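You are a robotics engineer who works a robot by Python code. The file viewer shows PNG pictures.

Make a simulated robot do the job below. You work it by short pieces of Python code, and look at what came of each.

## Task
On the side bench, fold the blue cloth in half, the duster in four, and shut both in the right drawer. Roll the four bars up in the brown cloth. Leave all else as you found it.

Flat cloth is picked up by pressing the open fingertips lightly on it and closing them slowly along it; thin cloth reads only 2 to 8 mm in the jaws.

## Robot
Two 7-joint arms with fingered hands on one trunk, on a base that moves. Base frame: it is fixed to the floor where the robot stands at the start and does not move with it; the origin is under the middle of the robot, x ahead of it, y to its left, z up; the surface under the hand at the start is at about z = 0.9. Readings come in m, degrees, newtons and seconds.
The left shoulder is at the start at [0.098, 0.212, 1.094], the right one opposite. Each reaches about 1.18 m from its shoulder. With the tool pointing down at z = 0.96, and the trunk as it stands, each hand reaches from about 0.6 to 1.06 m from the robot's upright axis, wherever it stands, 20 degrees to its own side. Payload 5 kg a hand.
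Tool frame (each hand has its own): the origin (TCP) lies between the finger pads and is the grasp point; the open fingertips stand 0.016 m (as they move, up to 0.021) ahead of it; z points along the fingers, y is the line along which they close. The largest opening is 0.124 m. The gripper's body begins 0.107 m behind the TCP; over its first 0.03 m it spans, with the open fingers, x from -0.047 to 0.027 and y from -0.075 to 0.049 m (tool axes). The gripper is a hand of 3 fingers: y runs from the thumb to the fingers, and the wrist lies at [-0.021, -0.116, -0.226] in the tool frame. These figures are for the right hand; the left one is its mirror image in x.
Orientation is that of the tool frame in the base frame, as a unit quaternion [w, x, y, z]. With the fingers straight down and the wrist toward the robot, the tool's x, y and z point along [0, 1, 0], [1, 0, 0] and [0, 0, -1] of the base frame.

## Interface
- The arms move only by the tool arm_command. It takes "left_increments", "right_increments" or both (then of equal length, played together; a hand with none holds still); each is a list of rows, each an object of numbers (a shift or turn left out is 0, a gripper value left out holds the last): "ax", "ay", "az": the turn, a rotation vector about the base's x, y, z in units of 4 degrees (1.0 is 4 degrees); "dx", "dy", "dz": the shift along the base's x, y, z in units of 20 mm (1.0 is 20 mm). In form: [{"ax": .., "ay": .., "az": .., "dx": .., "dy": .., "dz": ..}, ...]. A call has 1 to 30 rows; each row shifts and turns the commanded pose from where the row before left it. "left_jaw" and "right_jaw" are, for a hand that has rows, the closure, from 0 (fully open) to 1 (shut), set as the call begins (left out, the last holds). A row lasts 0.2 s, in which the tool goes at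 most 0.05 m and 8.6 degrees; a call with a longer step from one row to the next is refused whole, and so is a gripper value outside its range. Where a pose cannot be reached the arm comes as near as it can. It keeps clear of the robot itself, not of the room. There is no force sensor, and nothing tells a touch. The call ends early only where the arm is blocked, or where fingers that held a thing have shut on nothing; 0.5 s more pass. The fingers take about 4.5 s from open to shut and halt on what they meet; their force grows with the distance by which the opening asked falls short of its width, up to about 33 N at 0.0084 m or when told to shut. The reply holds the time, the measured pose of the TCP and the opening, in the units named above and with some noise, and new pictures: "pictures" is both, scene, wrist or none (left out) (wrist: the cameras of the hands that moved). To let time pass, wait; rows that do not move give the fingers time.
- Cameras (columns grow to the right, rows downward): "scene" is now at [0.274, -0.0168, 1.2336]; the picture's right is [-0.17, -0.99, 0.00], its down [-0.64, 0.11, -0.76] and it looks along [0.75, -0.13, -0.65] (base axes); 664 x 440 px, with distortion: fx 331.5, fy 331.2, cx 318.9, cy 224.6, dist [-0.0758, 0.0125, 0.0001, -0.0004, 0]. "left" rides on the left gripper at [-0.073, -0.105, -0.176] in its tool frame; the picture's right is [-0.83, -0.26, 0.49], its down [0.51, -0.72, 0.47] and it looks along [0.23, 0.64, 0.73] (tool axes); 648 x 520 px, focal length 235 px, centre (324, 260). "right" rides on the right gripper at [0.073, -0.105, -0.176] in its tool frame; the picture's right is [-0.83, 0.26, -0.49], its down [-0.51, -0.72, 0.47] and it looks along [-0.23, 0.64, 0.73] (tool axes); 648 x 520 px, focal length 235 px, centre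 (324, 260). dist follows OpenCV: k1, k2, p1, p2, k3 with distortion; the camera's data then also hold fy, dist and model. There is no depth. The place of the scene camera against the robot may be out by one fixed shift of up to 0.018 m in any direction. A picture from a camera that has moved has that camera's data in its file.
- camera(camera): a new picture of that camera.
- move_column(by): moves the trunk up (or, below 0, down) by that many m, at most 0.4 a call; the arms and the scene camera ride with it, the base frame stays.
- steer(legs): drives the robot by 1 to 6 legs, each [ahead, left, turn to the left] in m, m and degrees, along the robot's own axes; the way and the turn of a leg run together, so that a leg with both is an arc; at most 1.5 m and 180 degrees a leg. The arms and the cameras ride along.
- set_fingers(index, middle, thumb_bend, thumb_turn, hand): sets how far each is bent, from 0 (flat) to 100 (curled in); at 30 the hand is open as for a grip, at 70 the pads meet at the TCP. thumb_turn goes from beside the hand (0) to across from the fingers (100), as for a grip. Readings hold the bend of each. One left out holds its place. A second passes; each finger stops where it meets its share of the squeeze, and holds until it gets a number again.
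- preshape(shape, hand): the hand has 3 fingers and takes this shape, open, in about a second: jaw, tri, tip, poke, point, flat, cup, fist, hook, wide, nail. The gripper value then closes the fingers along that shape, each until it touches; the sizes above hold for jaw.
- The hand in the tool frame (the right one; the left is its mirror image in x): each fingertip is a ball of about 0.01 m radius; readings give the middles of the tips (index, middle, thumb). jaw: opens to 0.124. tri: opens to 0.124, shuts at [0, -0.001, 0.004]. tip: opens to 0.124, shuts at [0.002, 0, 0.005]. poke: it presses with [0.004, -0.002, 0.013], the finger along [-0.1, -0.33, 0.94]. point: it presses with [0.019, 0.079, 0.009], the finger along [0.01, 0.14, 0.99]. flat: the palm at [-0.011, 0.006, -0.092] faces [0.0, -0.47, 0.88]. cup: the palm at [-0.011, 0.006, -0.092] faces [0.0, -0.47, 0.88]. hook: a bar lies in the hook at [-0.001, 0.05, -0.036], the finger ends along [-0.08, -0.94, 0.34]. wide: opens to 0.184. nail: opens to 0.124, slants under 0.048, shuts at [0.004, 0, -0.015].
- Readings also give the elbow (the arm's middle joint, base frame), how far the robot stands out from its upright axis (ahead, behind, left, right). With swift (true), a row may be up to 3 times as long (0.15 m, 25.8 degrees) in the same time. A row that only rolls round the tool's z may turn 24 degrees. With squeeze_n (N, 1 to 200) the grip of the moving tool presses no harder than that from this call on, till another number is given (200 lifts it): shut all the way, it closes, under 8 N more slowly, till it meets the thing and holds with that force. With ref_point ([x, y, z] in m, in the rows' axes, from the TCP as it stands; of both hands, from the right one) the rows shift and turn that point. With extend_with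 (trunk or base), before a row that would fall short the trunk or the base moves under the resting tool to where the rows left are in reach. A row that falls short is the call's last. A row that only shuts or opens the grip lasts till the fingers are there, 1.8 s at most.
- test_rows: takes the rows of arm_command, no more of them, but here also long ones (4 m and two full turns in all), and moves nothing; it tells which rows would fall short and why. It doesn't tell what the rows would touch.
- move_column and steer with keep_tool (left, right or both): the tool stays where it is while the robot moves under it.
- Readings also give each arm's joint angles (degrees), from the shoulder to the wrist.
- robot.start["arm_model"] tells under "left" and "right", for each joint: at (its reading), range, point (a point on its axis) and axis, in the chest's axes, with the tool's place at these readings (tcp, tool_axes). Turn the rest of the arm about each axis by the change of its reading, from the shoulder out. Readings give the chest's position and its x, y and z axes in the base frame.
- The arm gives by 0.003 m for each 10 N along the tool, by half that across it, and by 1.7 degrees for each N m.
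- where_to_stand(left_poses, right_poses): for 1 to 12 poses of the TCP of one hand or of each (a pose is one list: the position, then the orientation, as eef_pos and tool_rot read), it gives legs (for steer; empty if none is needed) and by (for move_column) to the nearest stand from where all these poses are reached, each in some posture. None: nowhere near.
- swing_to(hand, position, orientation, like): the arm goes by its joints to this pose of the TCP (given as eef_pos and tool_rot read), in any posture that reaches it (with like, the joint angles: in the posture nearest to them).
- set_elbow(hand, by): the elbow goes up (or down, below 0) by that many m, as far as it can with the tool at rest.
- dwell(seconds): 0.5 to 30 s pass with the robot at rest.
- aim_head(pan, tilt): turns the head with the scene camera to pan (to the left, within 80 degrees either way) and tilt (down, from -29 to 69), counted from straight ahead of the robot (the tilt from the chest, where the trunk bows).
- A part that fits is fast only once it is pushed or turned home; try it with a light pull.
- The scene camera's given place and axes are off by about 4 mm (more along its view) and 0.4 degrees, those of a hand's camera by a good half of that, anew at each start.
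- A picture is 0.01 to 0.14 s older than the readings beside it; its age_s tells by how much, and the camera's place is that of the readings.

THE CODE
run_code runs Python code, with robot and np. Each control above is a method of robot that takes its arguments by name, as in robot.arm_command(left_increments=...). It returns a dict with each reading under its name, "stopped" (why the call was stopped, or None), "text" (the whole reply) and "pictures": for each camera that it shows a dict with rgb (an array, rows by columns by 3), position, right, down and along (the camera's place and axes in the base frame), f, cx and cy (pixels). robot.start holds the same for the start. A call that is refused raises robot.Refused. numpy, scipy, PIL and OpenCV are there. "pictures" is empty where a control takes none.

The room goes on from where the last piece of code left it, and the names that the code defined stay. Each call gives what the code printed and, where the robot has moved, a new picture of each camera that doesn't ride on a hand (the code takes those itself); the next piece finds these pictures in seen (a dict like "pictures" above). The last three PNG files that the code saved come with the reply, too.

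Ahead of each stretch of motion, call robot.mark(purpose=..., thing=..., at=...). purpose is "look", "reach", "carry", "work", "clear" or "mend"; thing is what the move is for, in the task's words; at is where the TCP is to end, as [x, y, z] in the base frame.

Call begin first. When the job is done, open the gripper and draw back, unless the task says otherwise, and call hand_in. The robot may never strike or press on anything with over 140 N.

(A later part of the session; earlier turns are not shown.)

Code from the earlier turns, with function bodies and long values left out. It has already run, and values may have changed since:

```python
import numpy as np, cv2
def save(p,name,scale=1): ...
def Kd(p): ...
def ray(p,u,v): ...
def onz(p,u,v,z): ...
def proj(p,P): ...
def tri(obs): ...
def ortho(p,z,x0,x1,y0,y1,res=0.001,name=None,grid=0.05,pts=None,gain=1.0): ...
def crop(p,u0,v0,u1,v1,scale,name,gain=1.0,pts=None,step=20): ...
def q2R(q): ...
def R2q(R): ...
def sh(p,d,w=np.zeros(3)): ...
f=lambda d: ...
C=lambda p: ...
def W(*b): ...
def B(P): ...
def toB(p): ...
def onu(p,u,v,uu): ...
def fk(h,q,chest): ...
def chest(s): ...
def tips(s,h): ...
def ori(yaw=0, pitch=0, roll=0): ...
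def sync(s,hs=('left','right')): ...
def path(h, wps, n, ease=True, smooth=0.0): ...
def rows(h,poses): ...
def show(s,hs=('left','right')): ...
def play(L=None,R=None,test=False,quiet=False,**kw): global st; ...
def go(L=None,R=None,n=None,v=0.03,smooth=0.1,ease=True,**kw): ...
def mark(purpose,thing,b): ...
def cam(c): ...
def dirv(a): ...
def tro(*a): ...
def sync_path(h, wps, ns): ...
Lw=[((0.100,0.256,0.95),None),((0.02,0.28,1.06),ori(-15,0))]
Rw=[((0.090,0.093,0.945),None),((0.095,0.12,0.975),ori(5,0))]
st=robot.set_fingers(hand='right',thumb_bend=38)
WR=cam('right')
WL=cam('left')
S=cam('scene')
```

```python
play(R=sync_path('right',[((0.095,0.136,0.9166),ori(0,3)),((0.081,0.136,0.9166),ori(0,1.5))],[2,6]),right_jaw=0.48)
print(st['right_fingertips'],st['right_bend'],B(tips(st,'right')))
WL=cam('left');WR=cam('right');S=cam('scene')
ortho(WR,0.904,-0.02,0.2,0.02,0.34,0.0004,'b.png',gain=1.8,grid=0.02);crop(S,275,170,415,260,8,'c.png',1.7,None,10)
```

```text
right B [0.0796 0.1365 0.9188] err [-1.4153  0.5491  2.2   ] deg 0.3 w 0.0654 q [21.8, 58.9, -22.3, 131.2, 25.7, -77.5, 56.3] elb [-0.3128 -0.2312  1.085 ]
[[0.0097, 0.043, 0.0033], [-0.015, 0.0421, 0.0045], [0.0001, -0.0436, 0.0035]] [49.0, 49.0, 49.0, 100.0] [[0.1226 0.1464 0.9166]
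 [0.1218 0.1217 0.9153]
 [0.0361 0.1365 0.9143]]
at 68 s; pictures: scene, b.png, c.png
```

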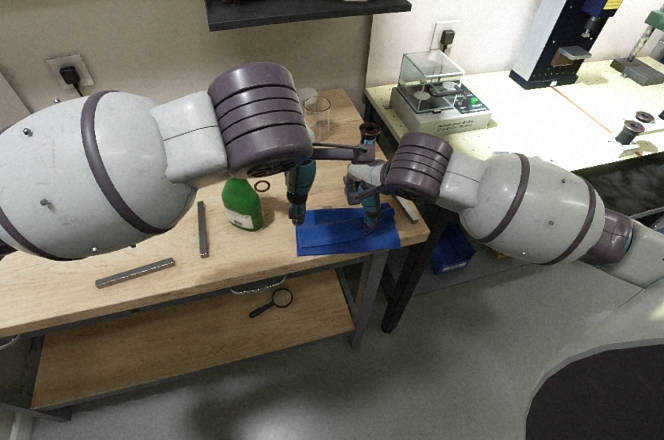

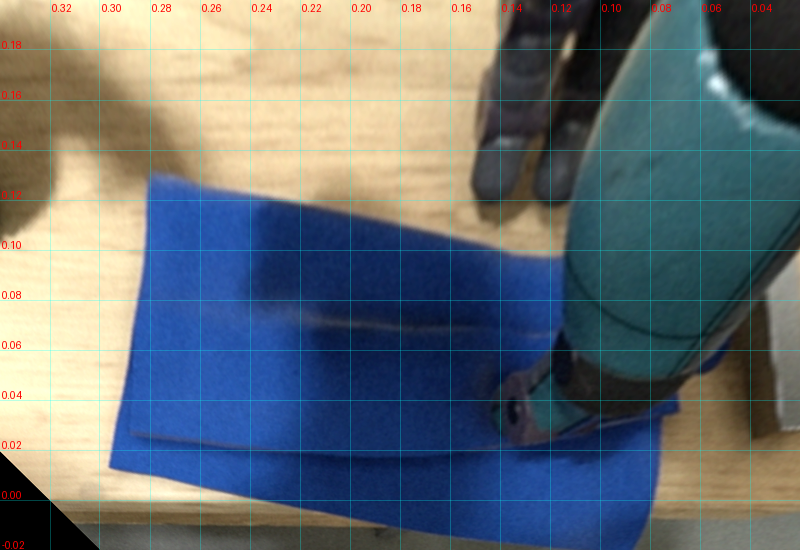

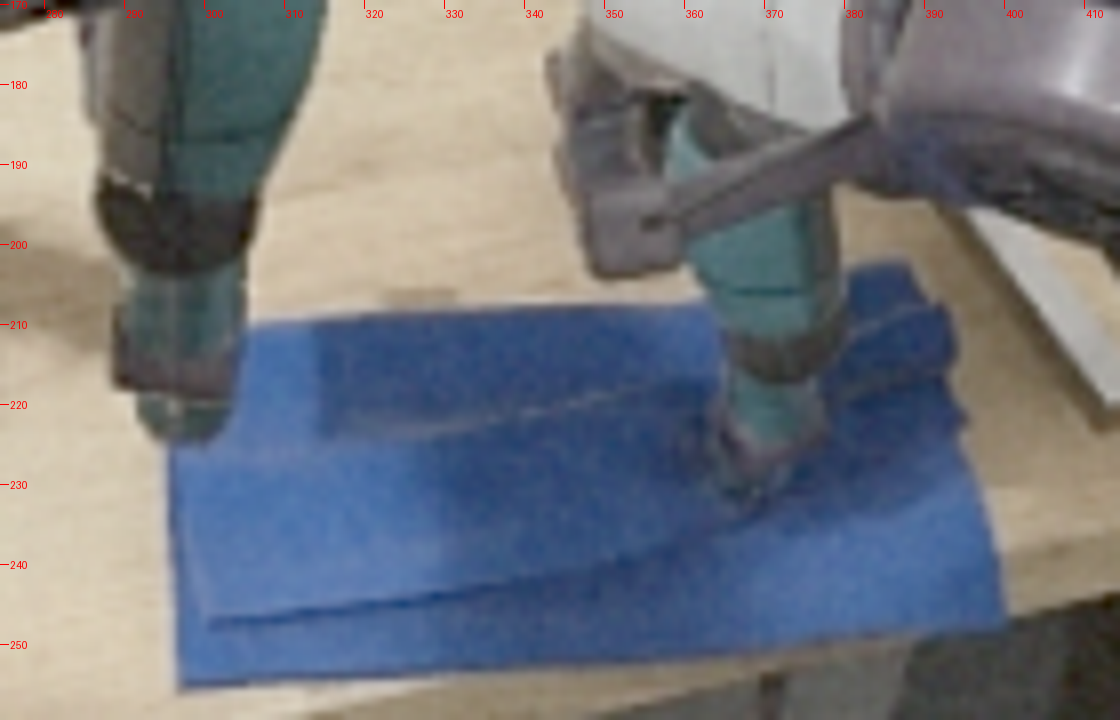

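```python
mark('mend','blue cloth',(0.058,0.218,0.92))
Rw=[((0.08,0.13,0.97),None),((0.10,0.07,1.10),ori(10,10)),((0.25,0.03,1.33),ori(10,30))]
Rp=path('right',Rw,18,True,0.1)
Lp=sync_path('left',[((0.02,0.28,1.06),None),((0.055,0.222,0.96),ori(-10,-8)),((0.058,0.218,0.9195),None)],[6,7,5])
r=play(Lp,Rp,test=True)
if 'every row' in r['text']:
    play(Lp,Rp)
    print(st['left_fingertips'],B(tips(st,'left')))
    WL=cam('left');WR=cam('right');S=cam('scene')
    ortho(WL,0.903,-0.04,0.18,0.02,0.34,0.0004,'a.png',gain=1.5,grid=0.02);save(WR,'b.png',1.6)
```

```text
every row is in reach
left fingertips at the last pose, as now bent (base frame): [[0.572, -0.254, 0.909], [0.579, -0.232, 0.909], [0.498, -0.219, 0.922]]
right fingertips at the last pose, as now bent (base frame): [[0.734, -0.44, 1.349], [0.734, -0.464, 1.347], [0.658, -0.45, 1.306]]
left B [0.0583 0.2175 0.9219] err [ 0.3095 -0.4621  2.4   ] deg 0.3 w 0.061 q [81.1, 9.7, -88.0, 106.0, 37.8, -86.8, 75.1] elb [-0.0889  0.6896  1.1421]
right B [0.2485 0.0314 1.3303] err [-1.4598  1.4011  0.3   ] deg 0.4 w 0.0644 q [52.8, 72.7, -10.7, 118.6, 54.2, -63.6, 33.4] elb [-0.2481 -0.2732  1.2421]
[[-0.008, 0.0395, 0.0046], [0.0144, 0.0389, 0.0046], [0.0, -0.0407, 0.0046]] [[0.0949 0.203  0.912 ]
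 [0.0982 0.2252 0.9121]
 [0.018  0.2246 0.9228]]
at 72 s; pictures: scene, a.png, b.png
```

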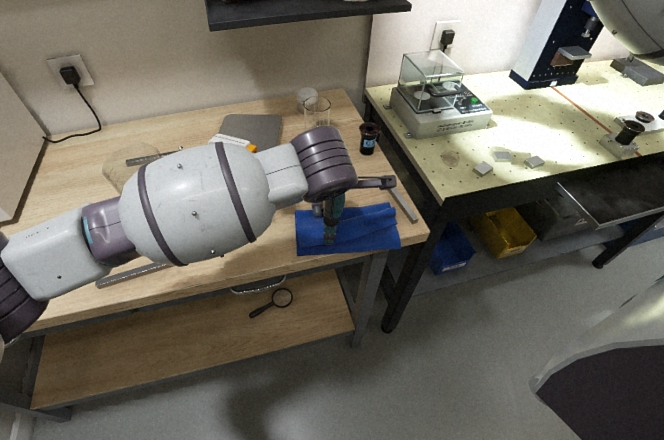

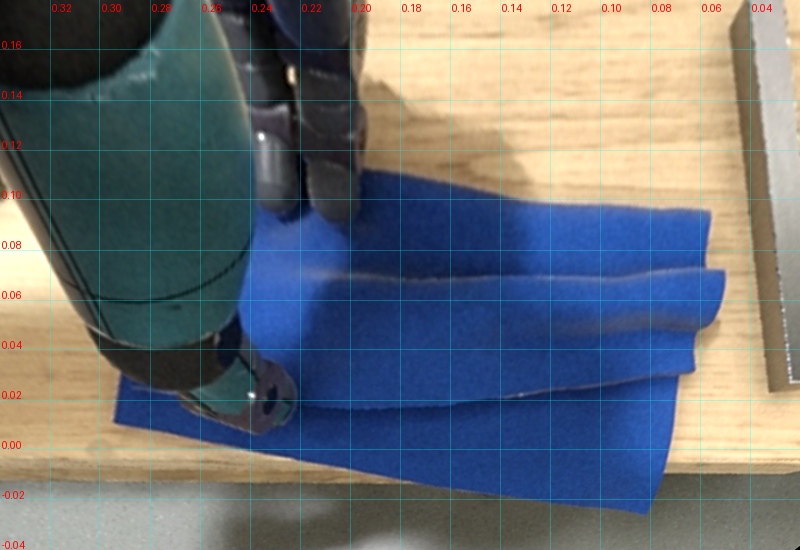

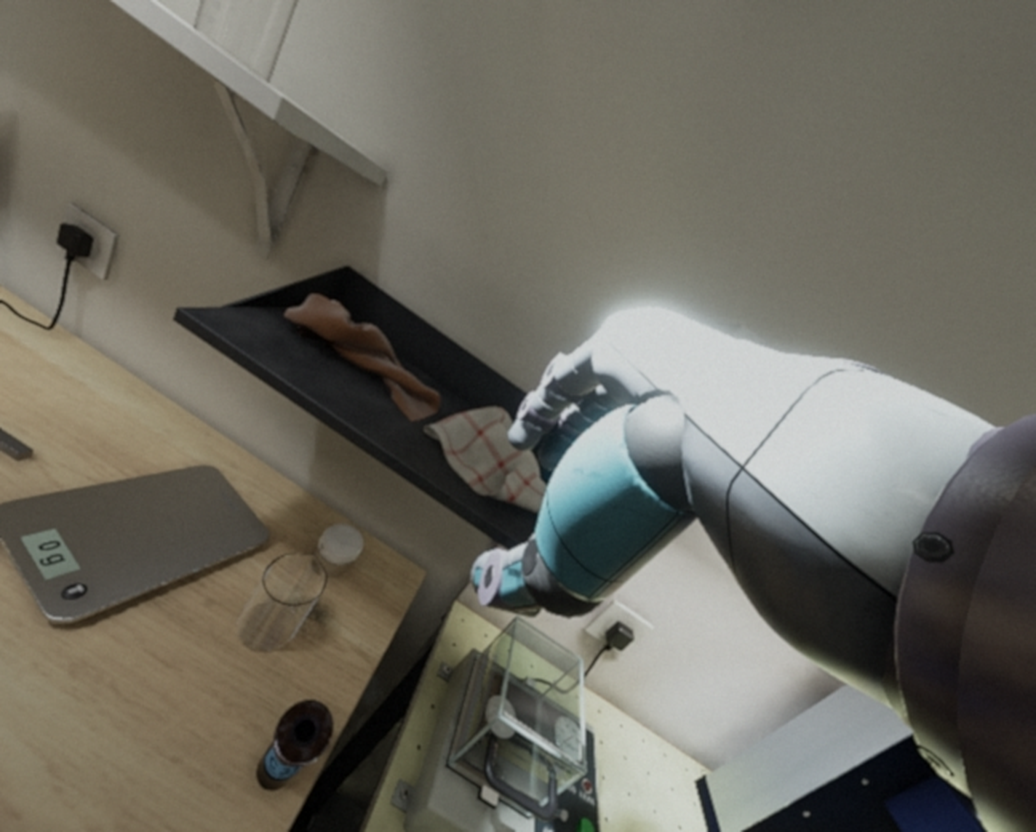

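```python
def piv(p,yaw,z=0.9193): 
    q=np.array([p[0],p[1],z])-0.0382*dirv(yaw)-0.003*dirv(yaw+90); return (q,ori(yaw,-8))
mark('mend','blue cloth',piv((0.05,0.214),-22)[0])
go(L=[piv((0.05,0.214),-22)],n=7)
WL=cam('left');S=cam('scene')
crop(WL,280,170,580,450,3.4,'a.png',1.6);crop(S,280,190,420,290,8,'b.png',1.7)
```

```text
left B [0.0145 0.2255 0.9212] err [ 1.0231 -0.0743  1.9   ] deg 0.7 w 0.0622 q [81.6, 13.0, -90.1, 112.7, 38.6, -82.8, 68.4] elb [-0.0956  0.7171  1.145 ]
at 74 s; pictures: scene, a.png, b.png
```

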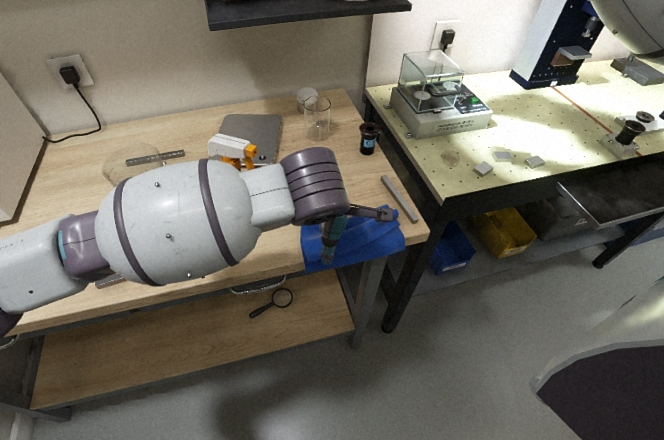

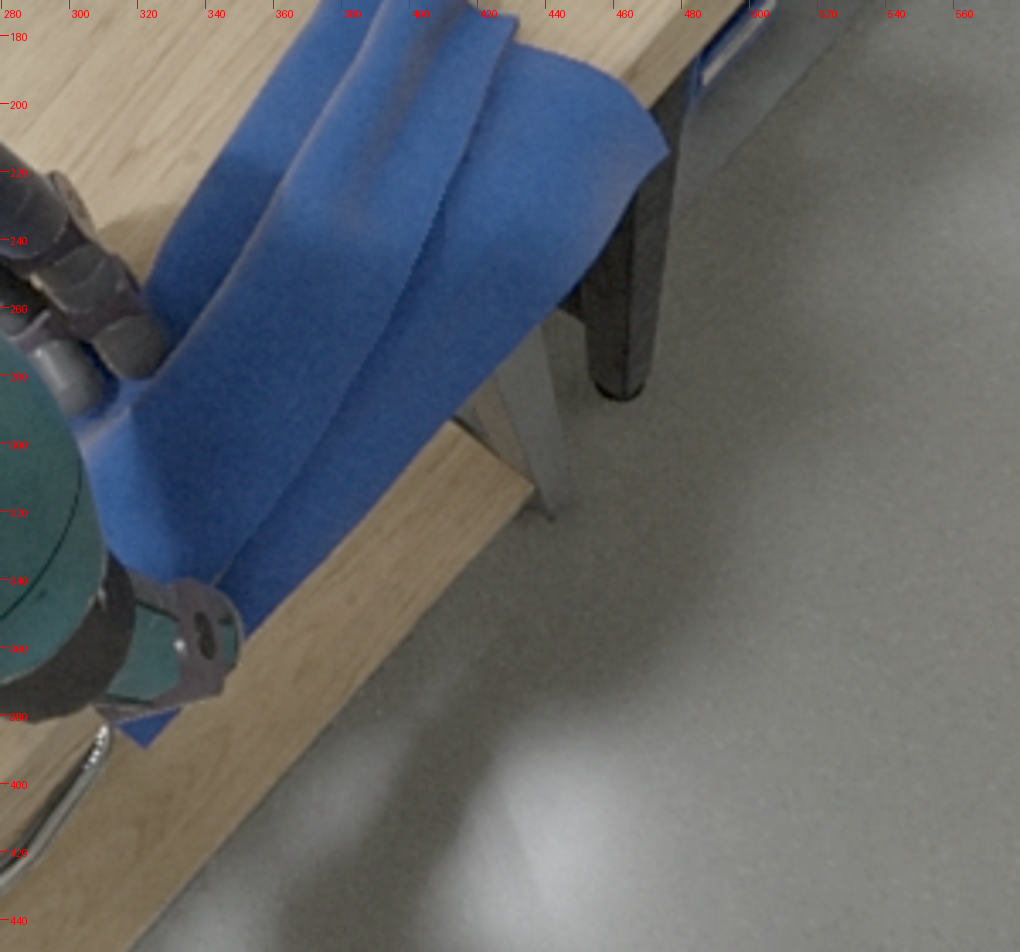

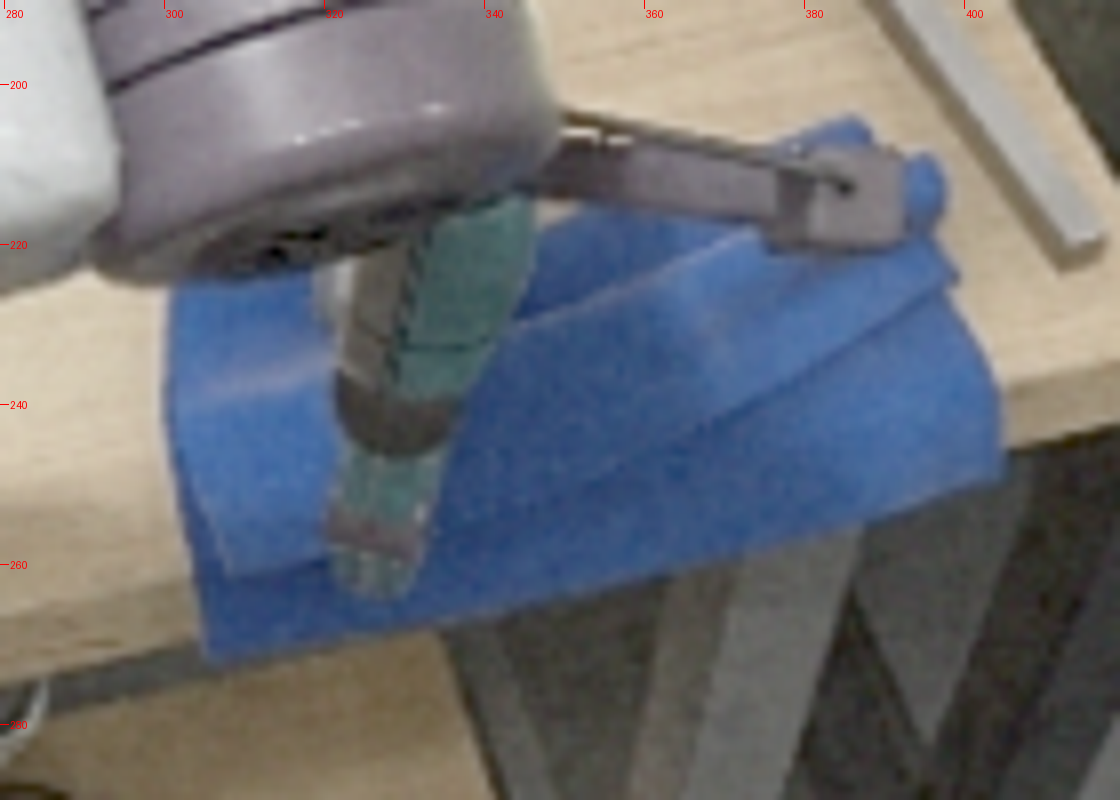

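```python
mark('mend','blue cloth',piv((0.135,0.212),-8)[0])
go(L=[piv((0.135,0.212),-8)],n=8,quiet=True)
Lp=sync_path('left',[((0.095,0.218,0.945),None),((0.11,0.258,0.965),ori(-14,5))],[3,9])
Rp=path('right',[((0.14,0.08,1.12),ori(14,10)),((0.11,0.11,0.965),ori(14,5))],12,True,0.1)
mark('mend','blue cloth',(0.11,0.258,0.965))
play(Lp,Rp,left_jaw=0.66,right_jaw=0.66)
WL=cam('left');WR=cam('right');S=cam('scene')
ortho(WL,0.903,-0.02,0.2,0.02,0.34,0.0003,'a.png',gain=1.5,grid=0.02)
ortho(WR,0.904,-0.02,0.2,0.02,0.34,0.0003,'b.png',gain=1.8,grid=0.02)
print(WL['position'],WR['position'])
```

```text
left B [0.1093 0.2573 0.9652] err [-0.6932 -0.7207  0.2   ] deg 0.2 w 0.043 q [83.7, 16.7, -87.3, 111.1, 29.3, -79.4, 72.0] elb [-0.0989  0.747   1.162 ]
right B [0.1083 0.1111 0.9657] err [-1.6753  1.077   0.7   ] deg 0.3 w 0.0412 q [23.4, 70.6, -20.7, 129.2, 38.4, -60.8, 46.0] elb [-0.3093 -0.2762  1.173 ]
[-0.0249  0.2166  1.1321] [-0.0255  0.1526  1.1317]
at 79 s; pictures: scene, a.png, b.png
```

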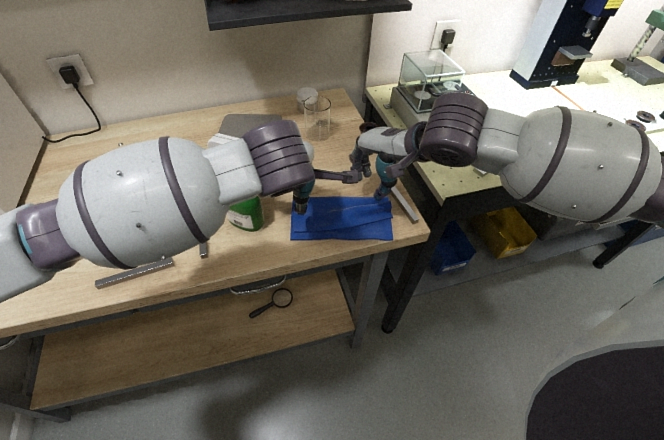

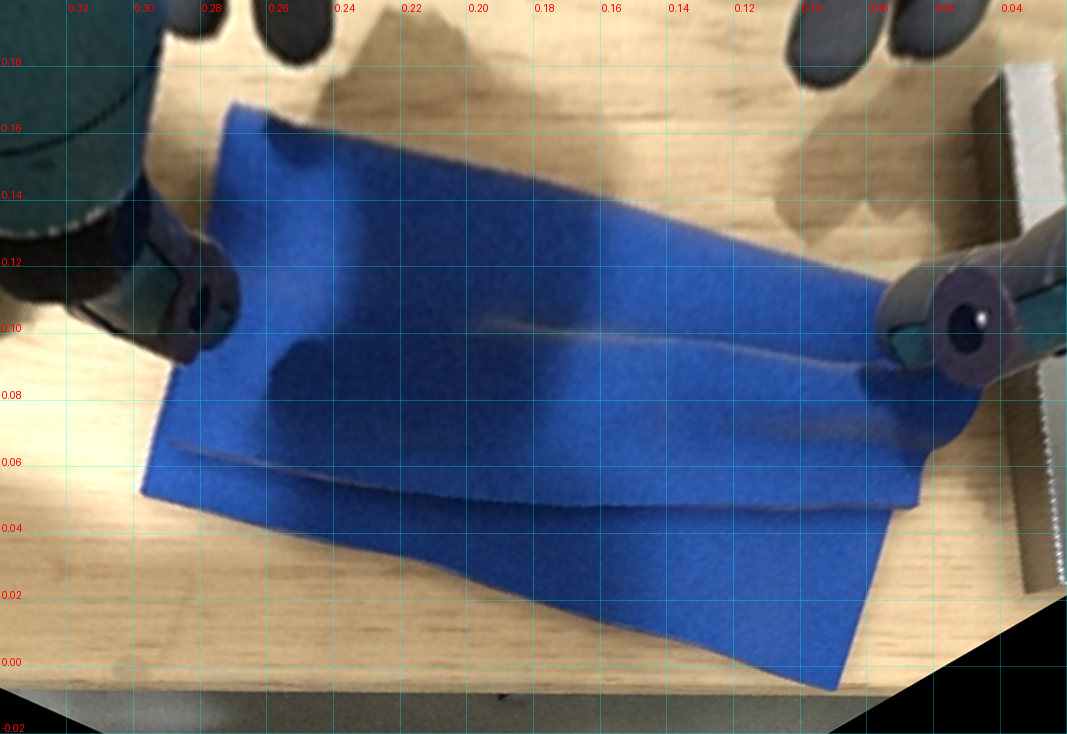

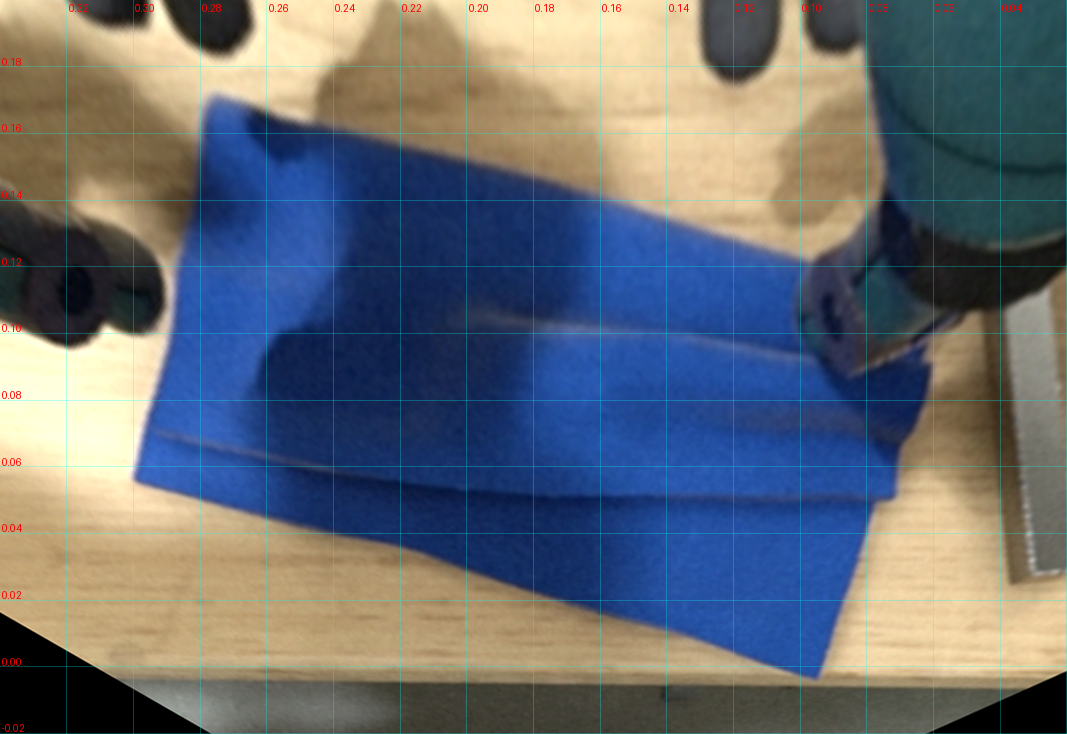

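```python
mark('mend','blue cloth',(0.077,0.088,0.926))
go(L=[((0.100,0.264,0.94),ori(-15,1)),((0.100,0.264,0.9155),None)],R=[((0.079,0.089,0.955),ori(2,0)),((0.078,0.089,0.926),None)],n=7,right_jaw=0.72)
go(R=[(None,None)],n=1,right_jaw=1)
print(st['right_fingertips'],st['right_bend'])
go(R=[((0.072,0.091,0.945),None),((0.05,0.097,0.957),None),((0.016,0.106,0.955),ori(2,-6))],n=8)
WL=cam('left');WR=cam('right');S=cam('scene')
crop(WL,300,150,648,450,3,'a.png',1.5);crop(WR,100,130,400,420,3.3,'b.png',1.9);crop(S,275,180,415,270,8,'c.png',1.7,None,10)
```

```text
left B [0.1    0.2639 0.9177] err [-0.0283 -0.0817  2.2   ] deg 0.4 w 0.0428 q [81.2, 17.0, -89.1, 108.6, 30.2, -77.1, 70.7] elb [-0.108   0.7474  1.1441]
right B [0.0762 0.0901 0.9275] err [-1.8381  1.1322  1.5   ] deg 0.4 w 0.034 q [18.6, 69.8, -20.4, 130.5, 33.2, -68.5, 57.5] elb [-0.3236 -0.2756  1.163 ]
right B [0.0764 0.0902 0.9273] err [-1.6409  1.1655  1.3   ] deg 0.4 w 0.0 q [18.6, 69.8, -20.4, 130.5, 33.2, -68.5, 57.5] elb [-0.3236 -0.2756  1.163 ]
[[0.0094, 0.0046, 0.0061], [-0.0159, 0.0035, 0.0042], [0.0018, -0.0133, 0.0039]] [68.0, 71.0, 70.0, 100.0]
right B [0.0148 0.1076 0.956 ] err [-1.1948  1.564   1.    ] deg 0.3 w 0.0 q [18.3, 73.0, -18.8, 138.0, 39.9, -76.0, 61.0] elb [-0.324 -0.286  1.189]
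at 85 s; pictures: scene, a.png, b.png, c.png
```

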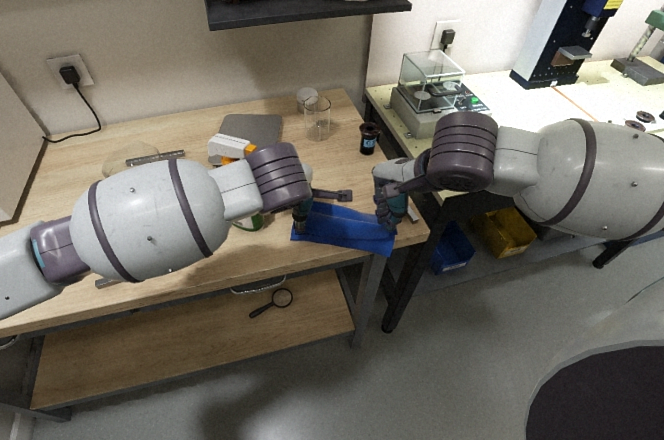

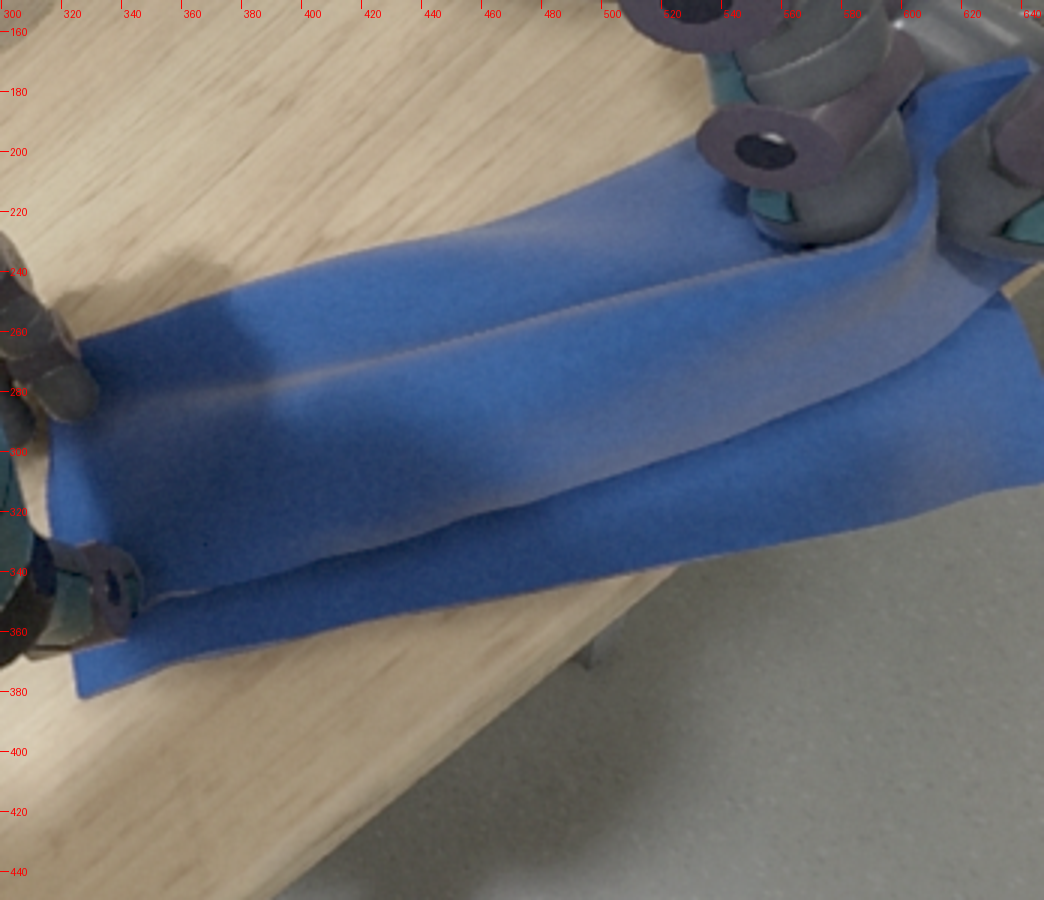

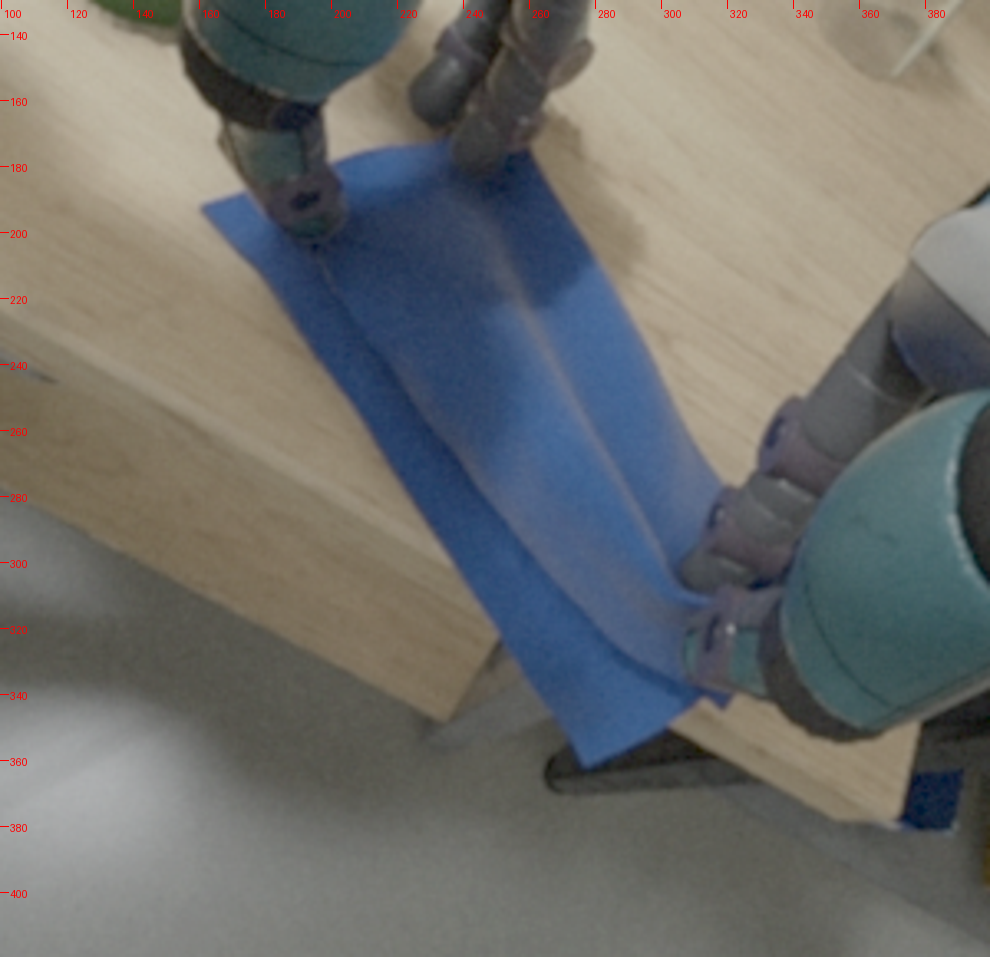

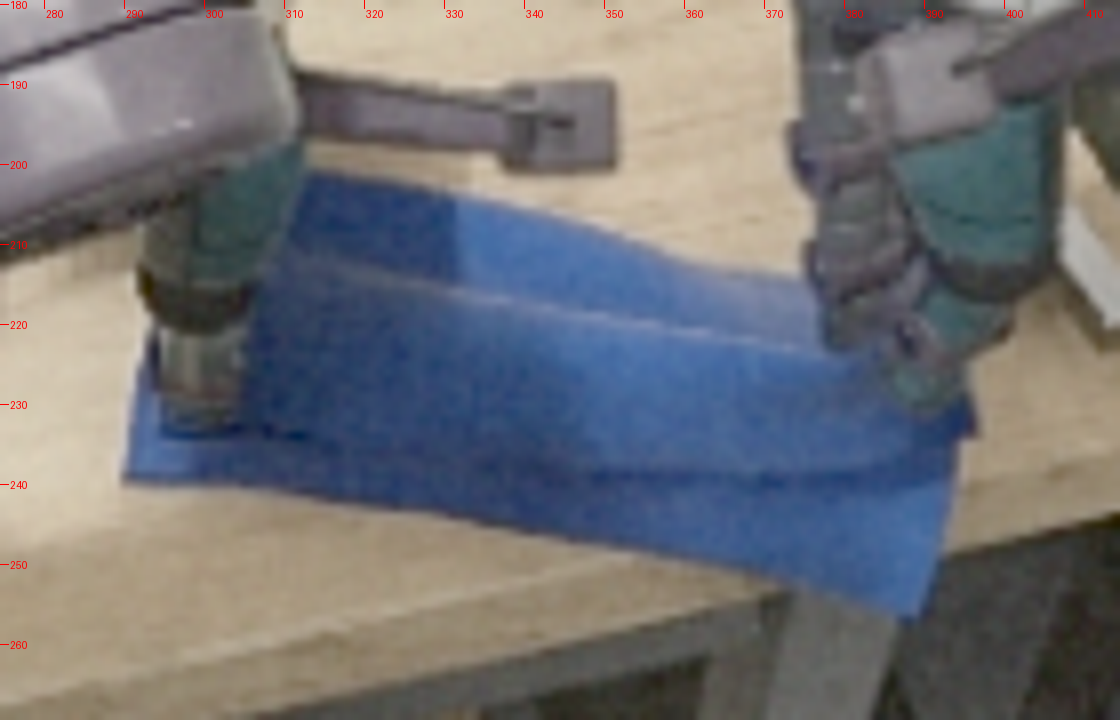

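```python
mark('mend','blue cloth',(-0.008,0.113,0.928))
go(R=[((-0.004,0.111,0.945),ori(0,-8)),((-0.008,0.113,0.928),ori(-3,-8))],n=5,quiet=True)
go(R=[(None,None)],n=1,right_jaw=0.55)
WL=cam('left');WR=cam('right');S=cam('scene')
crop(WL,300,150,648,450,3,'a.png',1.5);crop(WR,100,130,400,420,3.3,'b.png',1.9);crop(S,275,180,415,280,8,'c.png',1.7,None,10)
print(B(tips(st,'right')))
```

```text
right B [-0.0096  0.1139  0.9292] err [-1.5882  0.8926  1.2   ] deg 0.4 w 0.0554 q [16.9, 70.1, -21.1, 139.1, 35.9, -80.8, 66.0] elb [-0.3285 -0.2775  1.164 ]
[[ 0.0266  0.1204  0.9197]
 [ 0.0266  0.0965  0.9194]
 [-0.0482  0.1161  0.9307]]
at 88 s; pictures: scene, a.png, b.png, c.png
```

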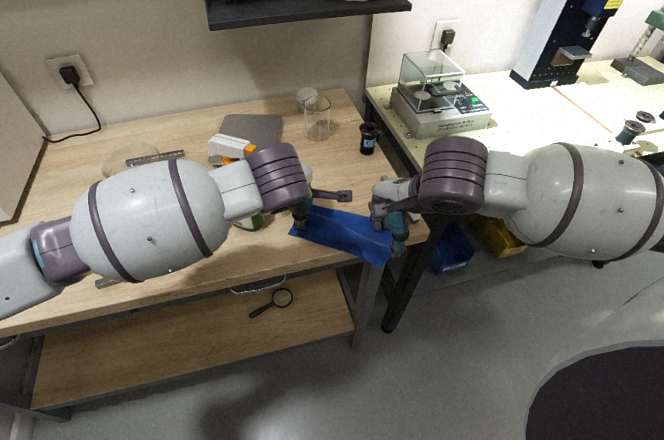

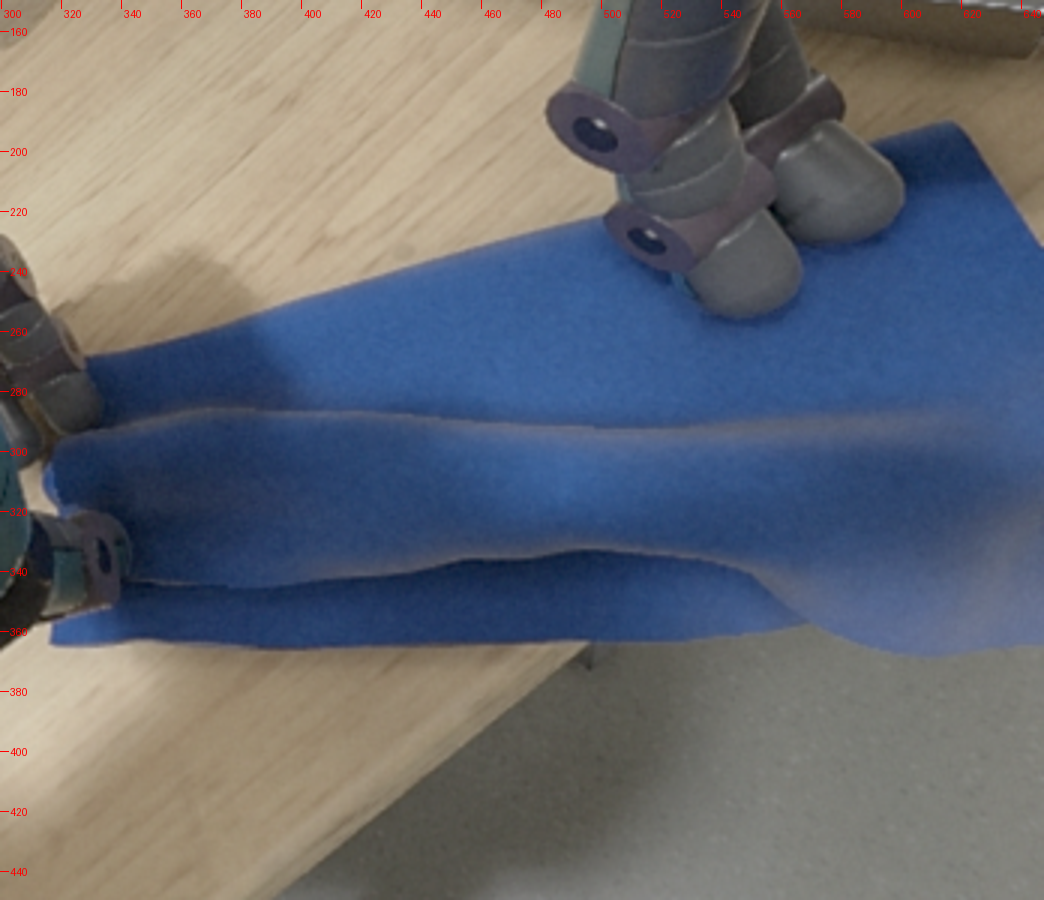

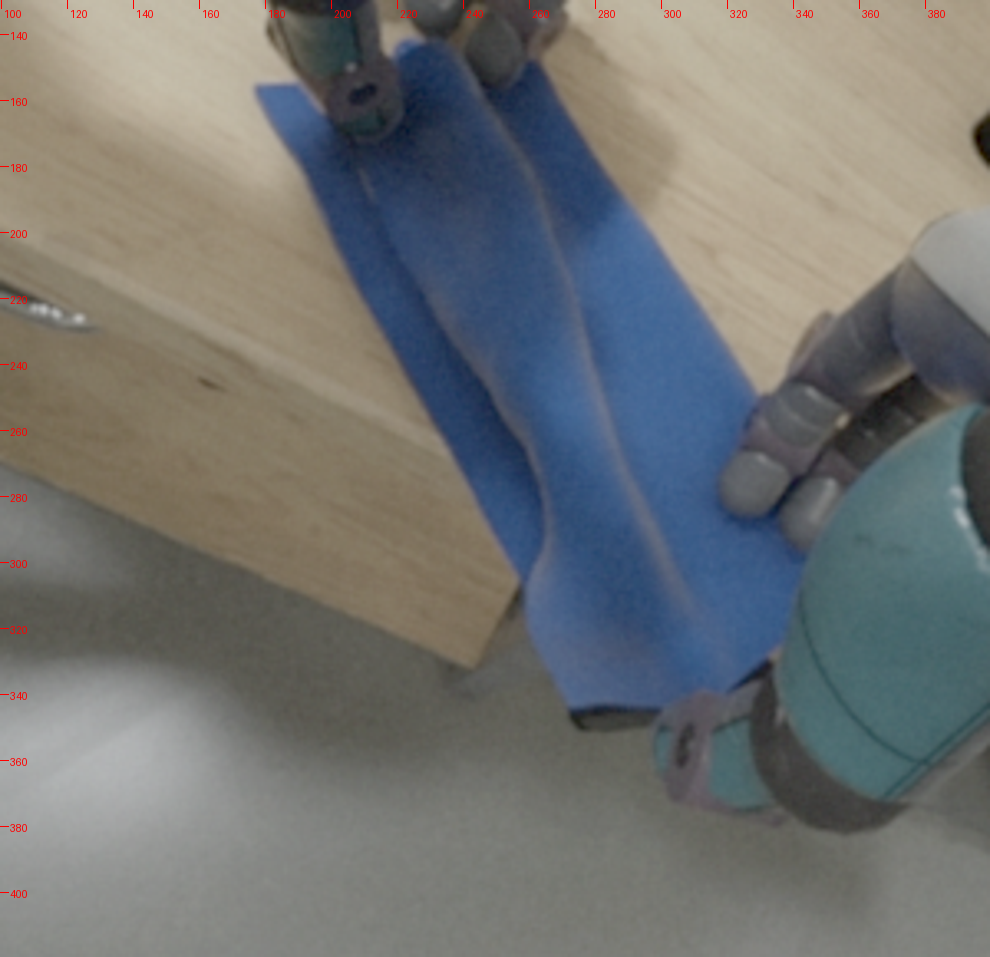

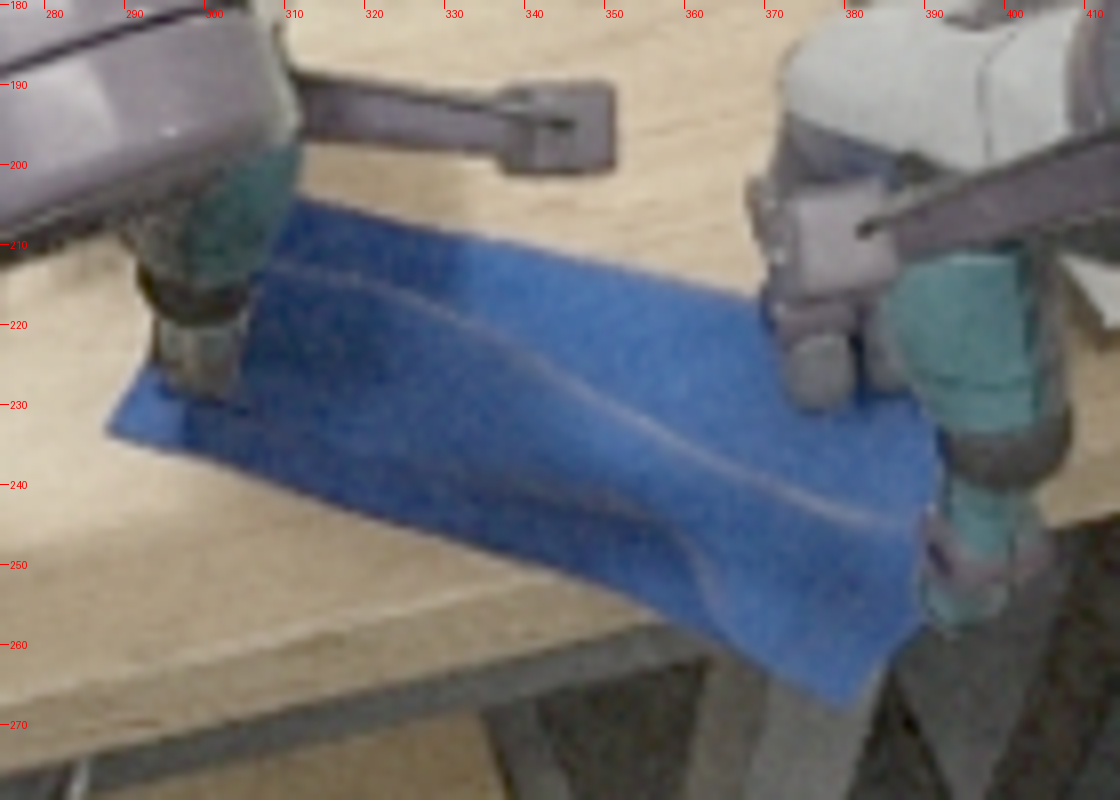

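```python
st=robot.dwell(seconds=0.5);show(st);print(st['left_fingertips'],B(tips(st,'left')))
ortho(WL,0.903,-0.06,0.18,0.02,0.34,0.0003,'a.png',gain=1.5,grid=0.02)
ortho(WR,0.904,-0.06,0.18,0.02,0.34,0.0003,'b.png',gain=1.8,grid=0.02)
```

```text
left B [0.0999 0.2638 0.9173] err [-0.1103 -0.1969  1.8   ] deg 0.4 w 0.0294 q [81.2, 17.0, -89.1, 108.6, 30.1, -77.1, 70.7] elb [-0.108   0.7474  1.1441]
right B [-0.0096  0.114   0.9293] err [-1.6049  0.9912  1.3   ] deg 0.4 w 0.0554 q [16.9, 70.1, -21.1, 139.1, 35.9, -80.8, 66.0] elb [-0.3285 -0.2775  1.164 ]
[[-0.009, 0.0238, 0.0052], [0.0158, 0.0229, 0.0041], [0.0005, -0.0235, 0.0036]] [[0.1207 0.249  0.9126]
 [0.1261 0.2733 0.9136]
 [0.0774 0.2702 0.9132]]
at 89 s; pictures: scene, a.png, b.png
```

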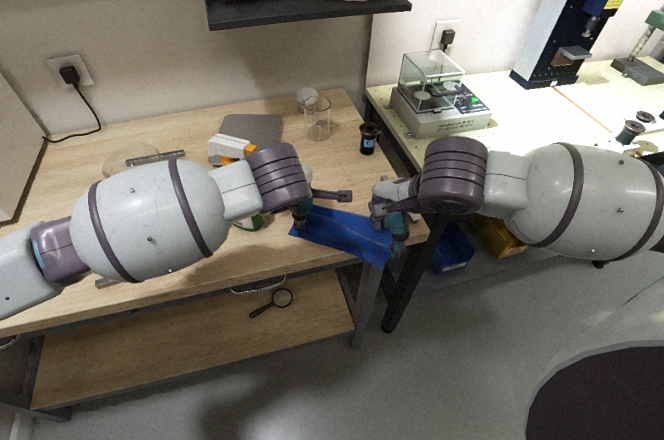

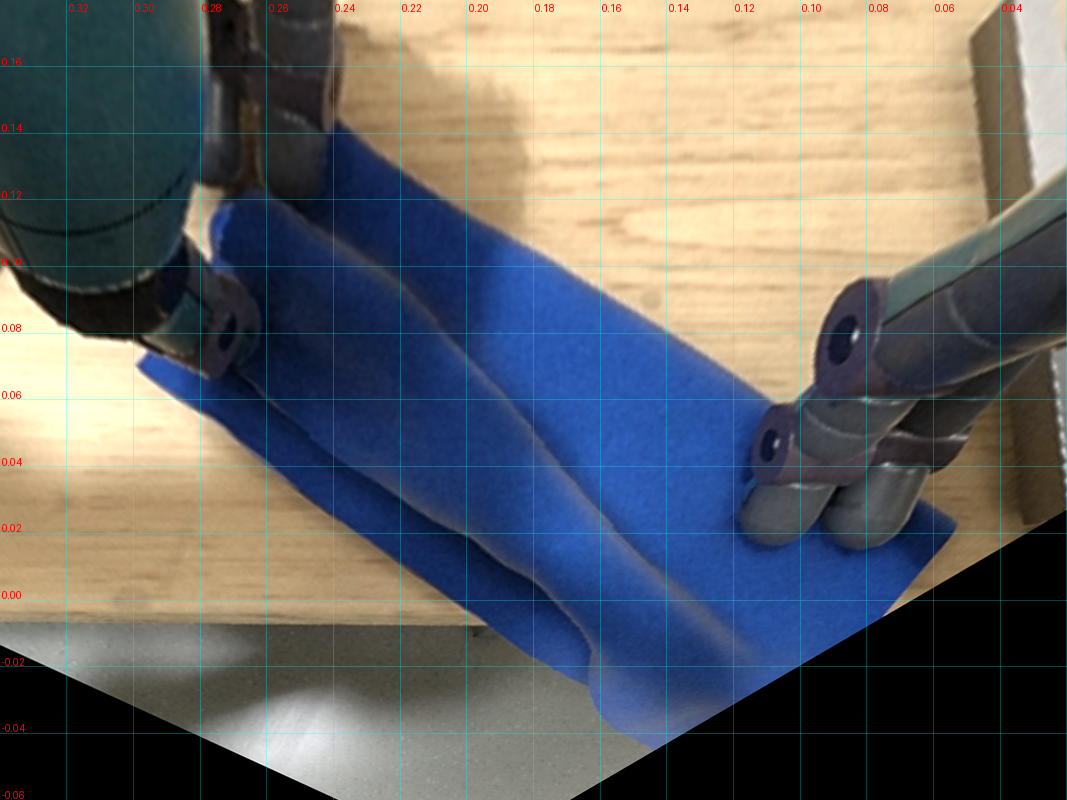

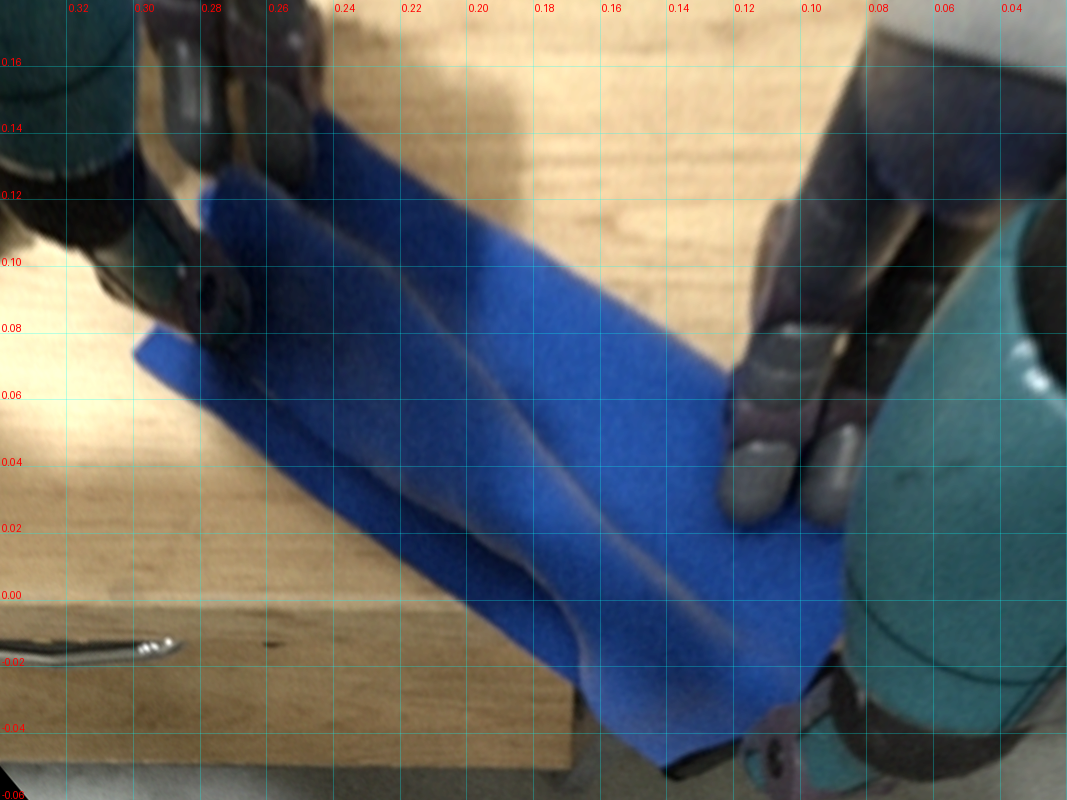

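```python
def pivR(p,yaw,z):
    return (np.array([p[0],p[1],z])-0.0362*dirv(yaw)+0.0035*dirv(yaw+90),ori(yaw,-8))
mark('mend','blue cloth',pivR((0.108,0.112),24,0.921)[0])
go(R=[pivR((0.029,0.108),-3,0.9208)],n=2)
Lp=sync_path('left',[((0.100,0.264,0.925),None),((0.10,0.262,0.975),ori(-15,3)),((0.10,0.262,0.975),None)],[3,4,6])
Rp=sync_path('right',[pivR((0.029,0.108),-3,0.9208),pivR((0.07,0.106),10,0.9208),pivR((0.108,0.112),24,0.9208)],[5,4,4])
play(Lp,Rp,left_jaw=0.62)
WL=cam('left');WR=cam('right');S=cam('scene')
ortho(WL,0.903,-0.02,0.2,0.02,0.34,0.0003,'a.png',gain=1.5,grid=0.02)
ortho(WR,0.904,-0.02,0.2,0.02,0.34,0.0003,'b.png',gain=1.8,grid=0.02)
print(WL['position'],WR['position'])
```

```text
right B [-0.0084  0.1145  0.9232] err [-1.4057  1.1136  2.4   ] deg 0.4 w 0.0553 q [16.7, 69.5, -21.5, 138.7, 34.9, -80.5, 65.9] elb [-0.3298 -0.2757  1.1591]
left B [0.0996 0.2616 0.976 ] err [-0.3524 -0.3675  1.    ] deg 0.5 w 0.0463 q [84.9, 17.1, -87.0, 112.1, 32.8, -80.3, 71.3] elb [-0.0964  0.7505  1.173 ]
right B [0.0722 0.102  0.9232] err [-1.2813  1.5695  2.4   ] deg 0.2 w 0.0547 q [26.4, 69.7, -24.4, 124.9, 52.8, -65.4, 29.1] elb [-0.3011 -0.2708  1.168 ]
[-0.0292  0.2208  1.147 ] [-0.0293  0.1364  1.1123]
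at 93 s; pictures: scene, a.png, b.png
```

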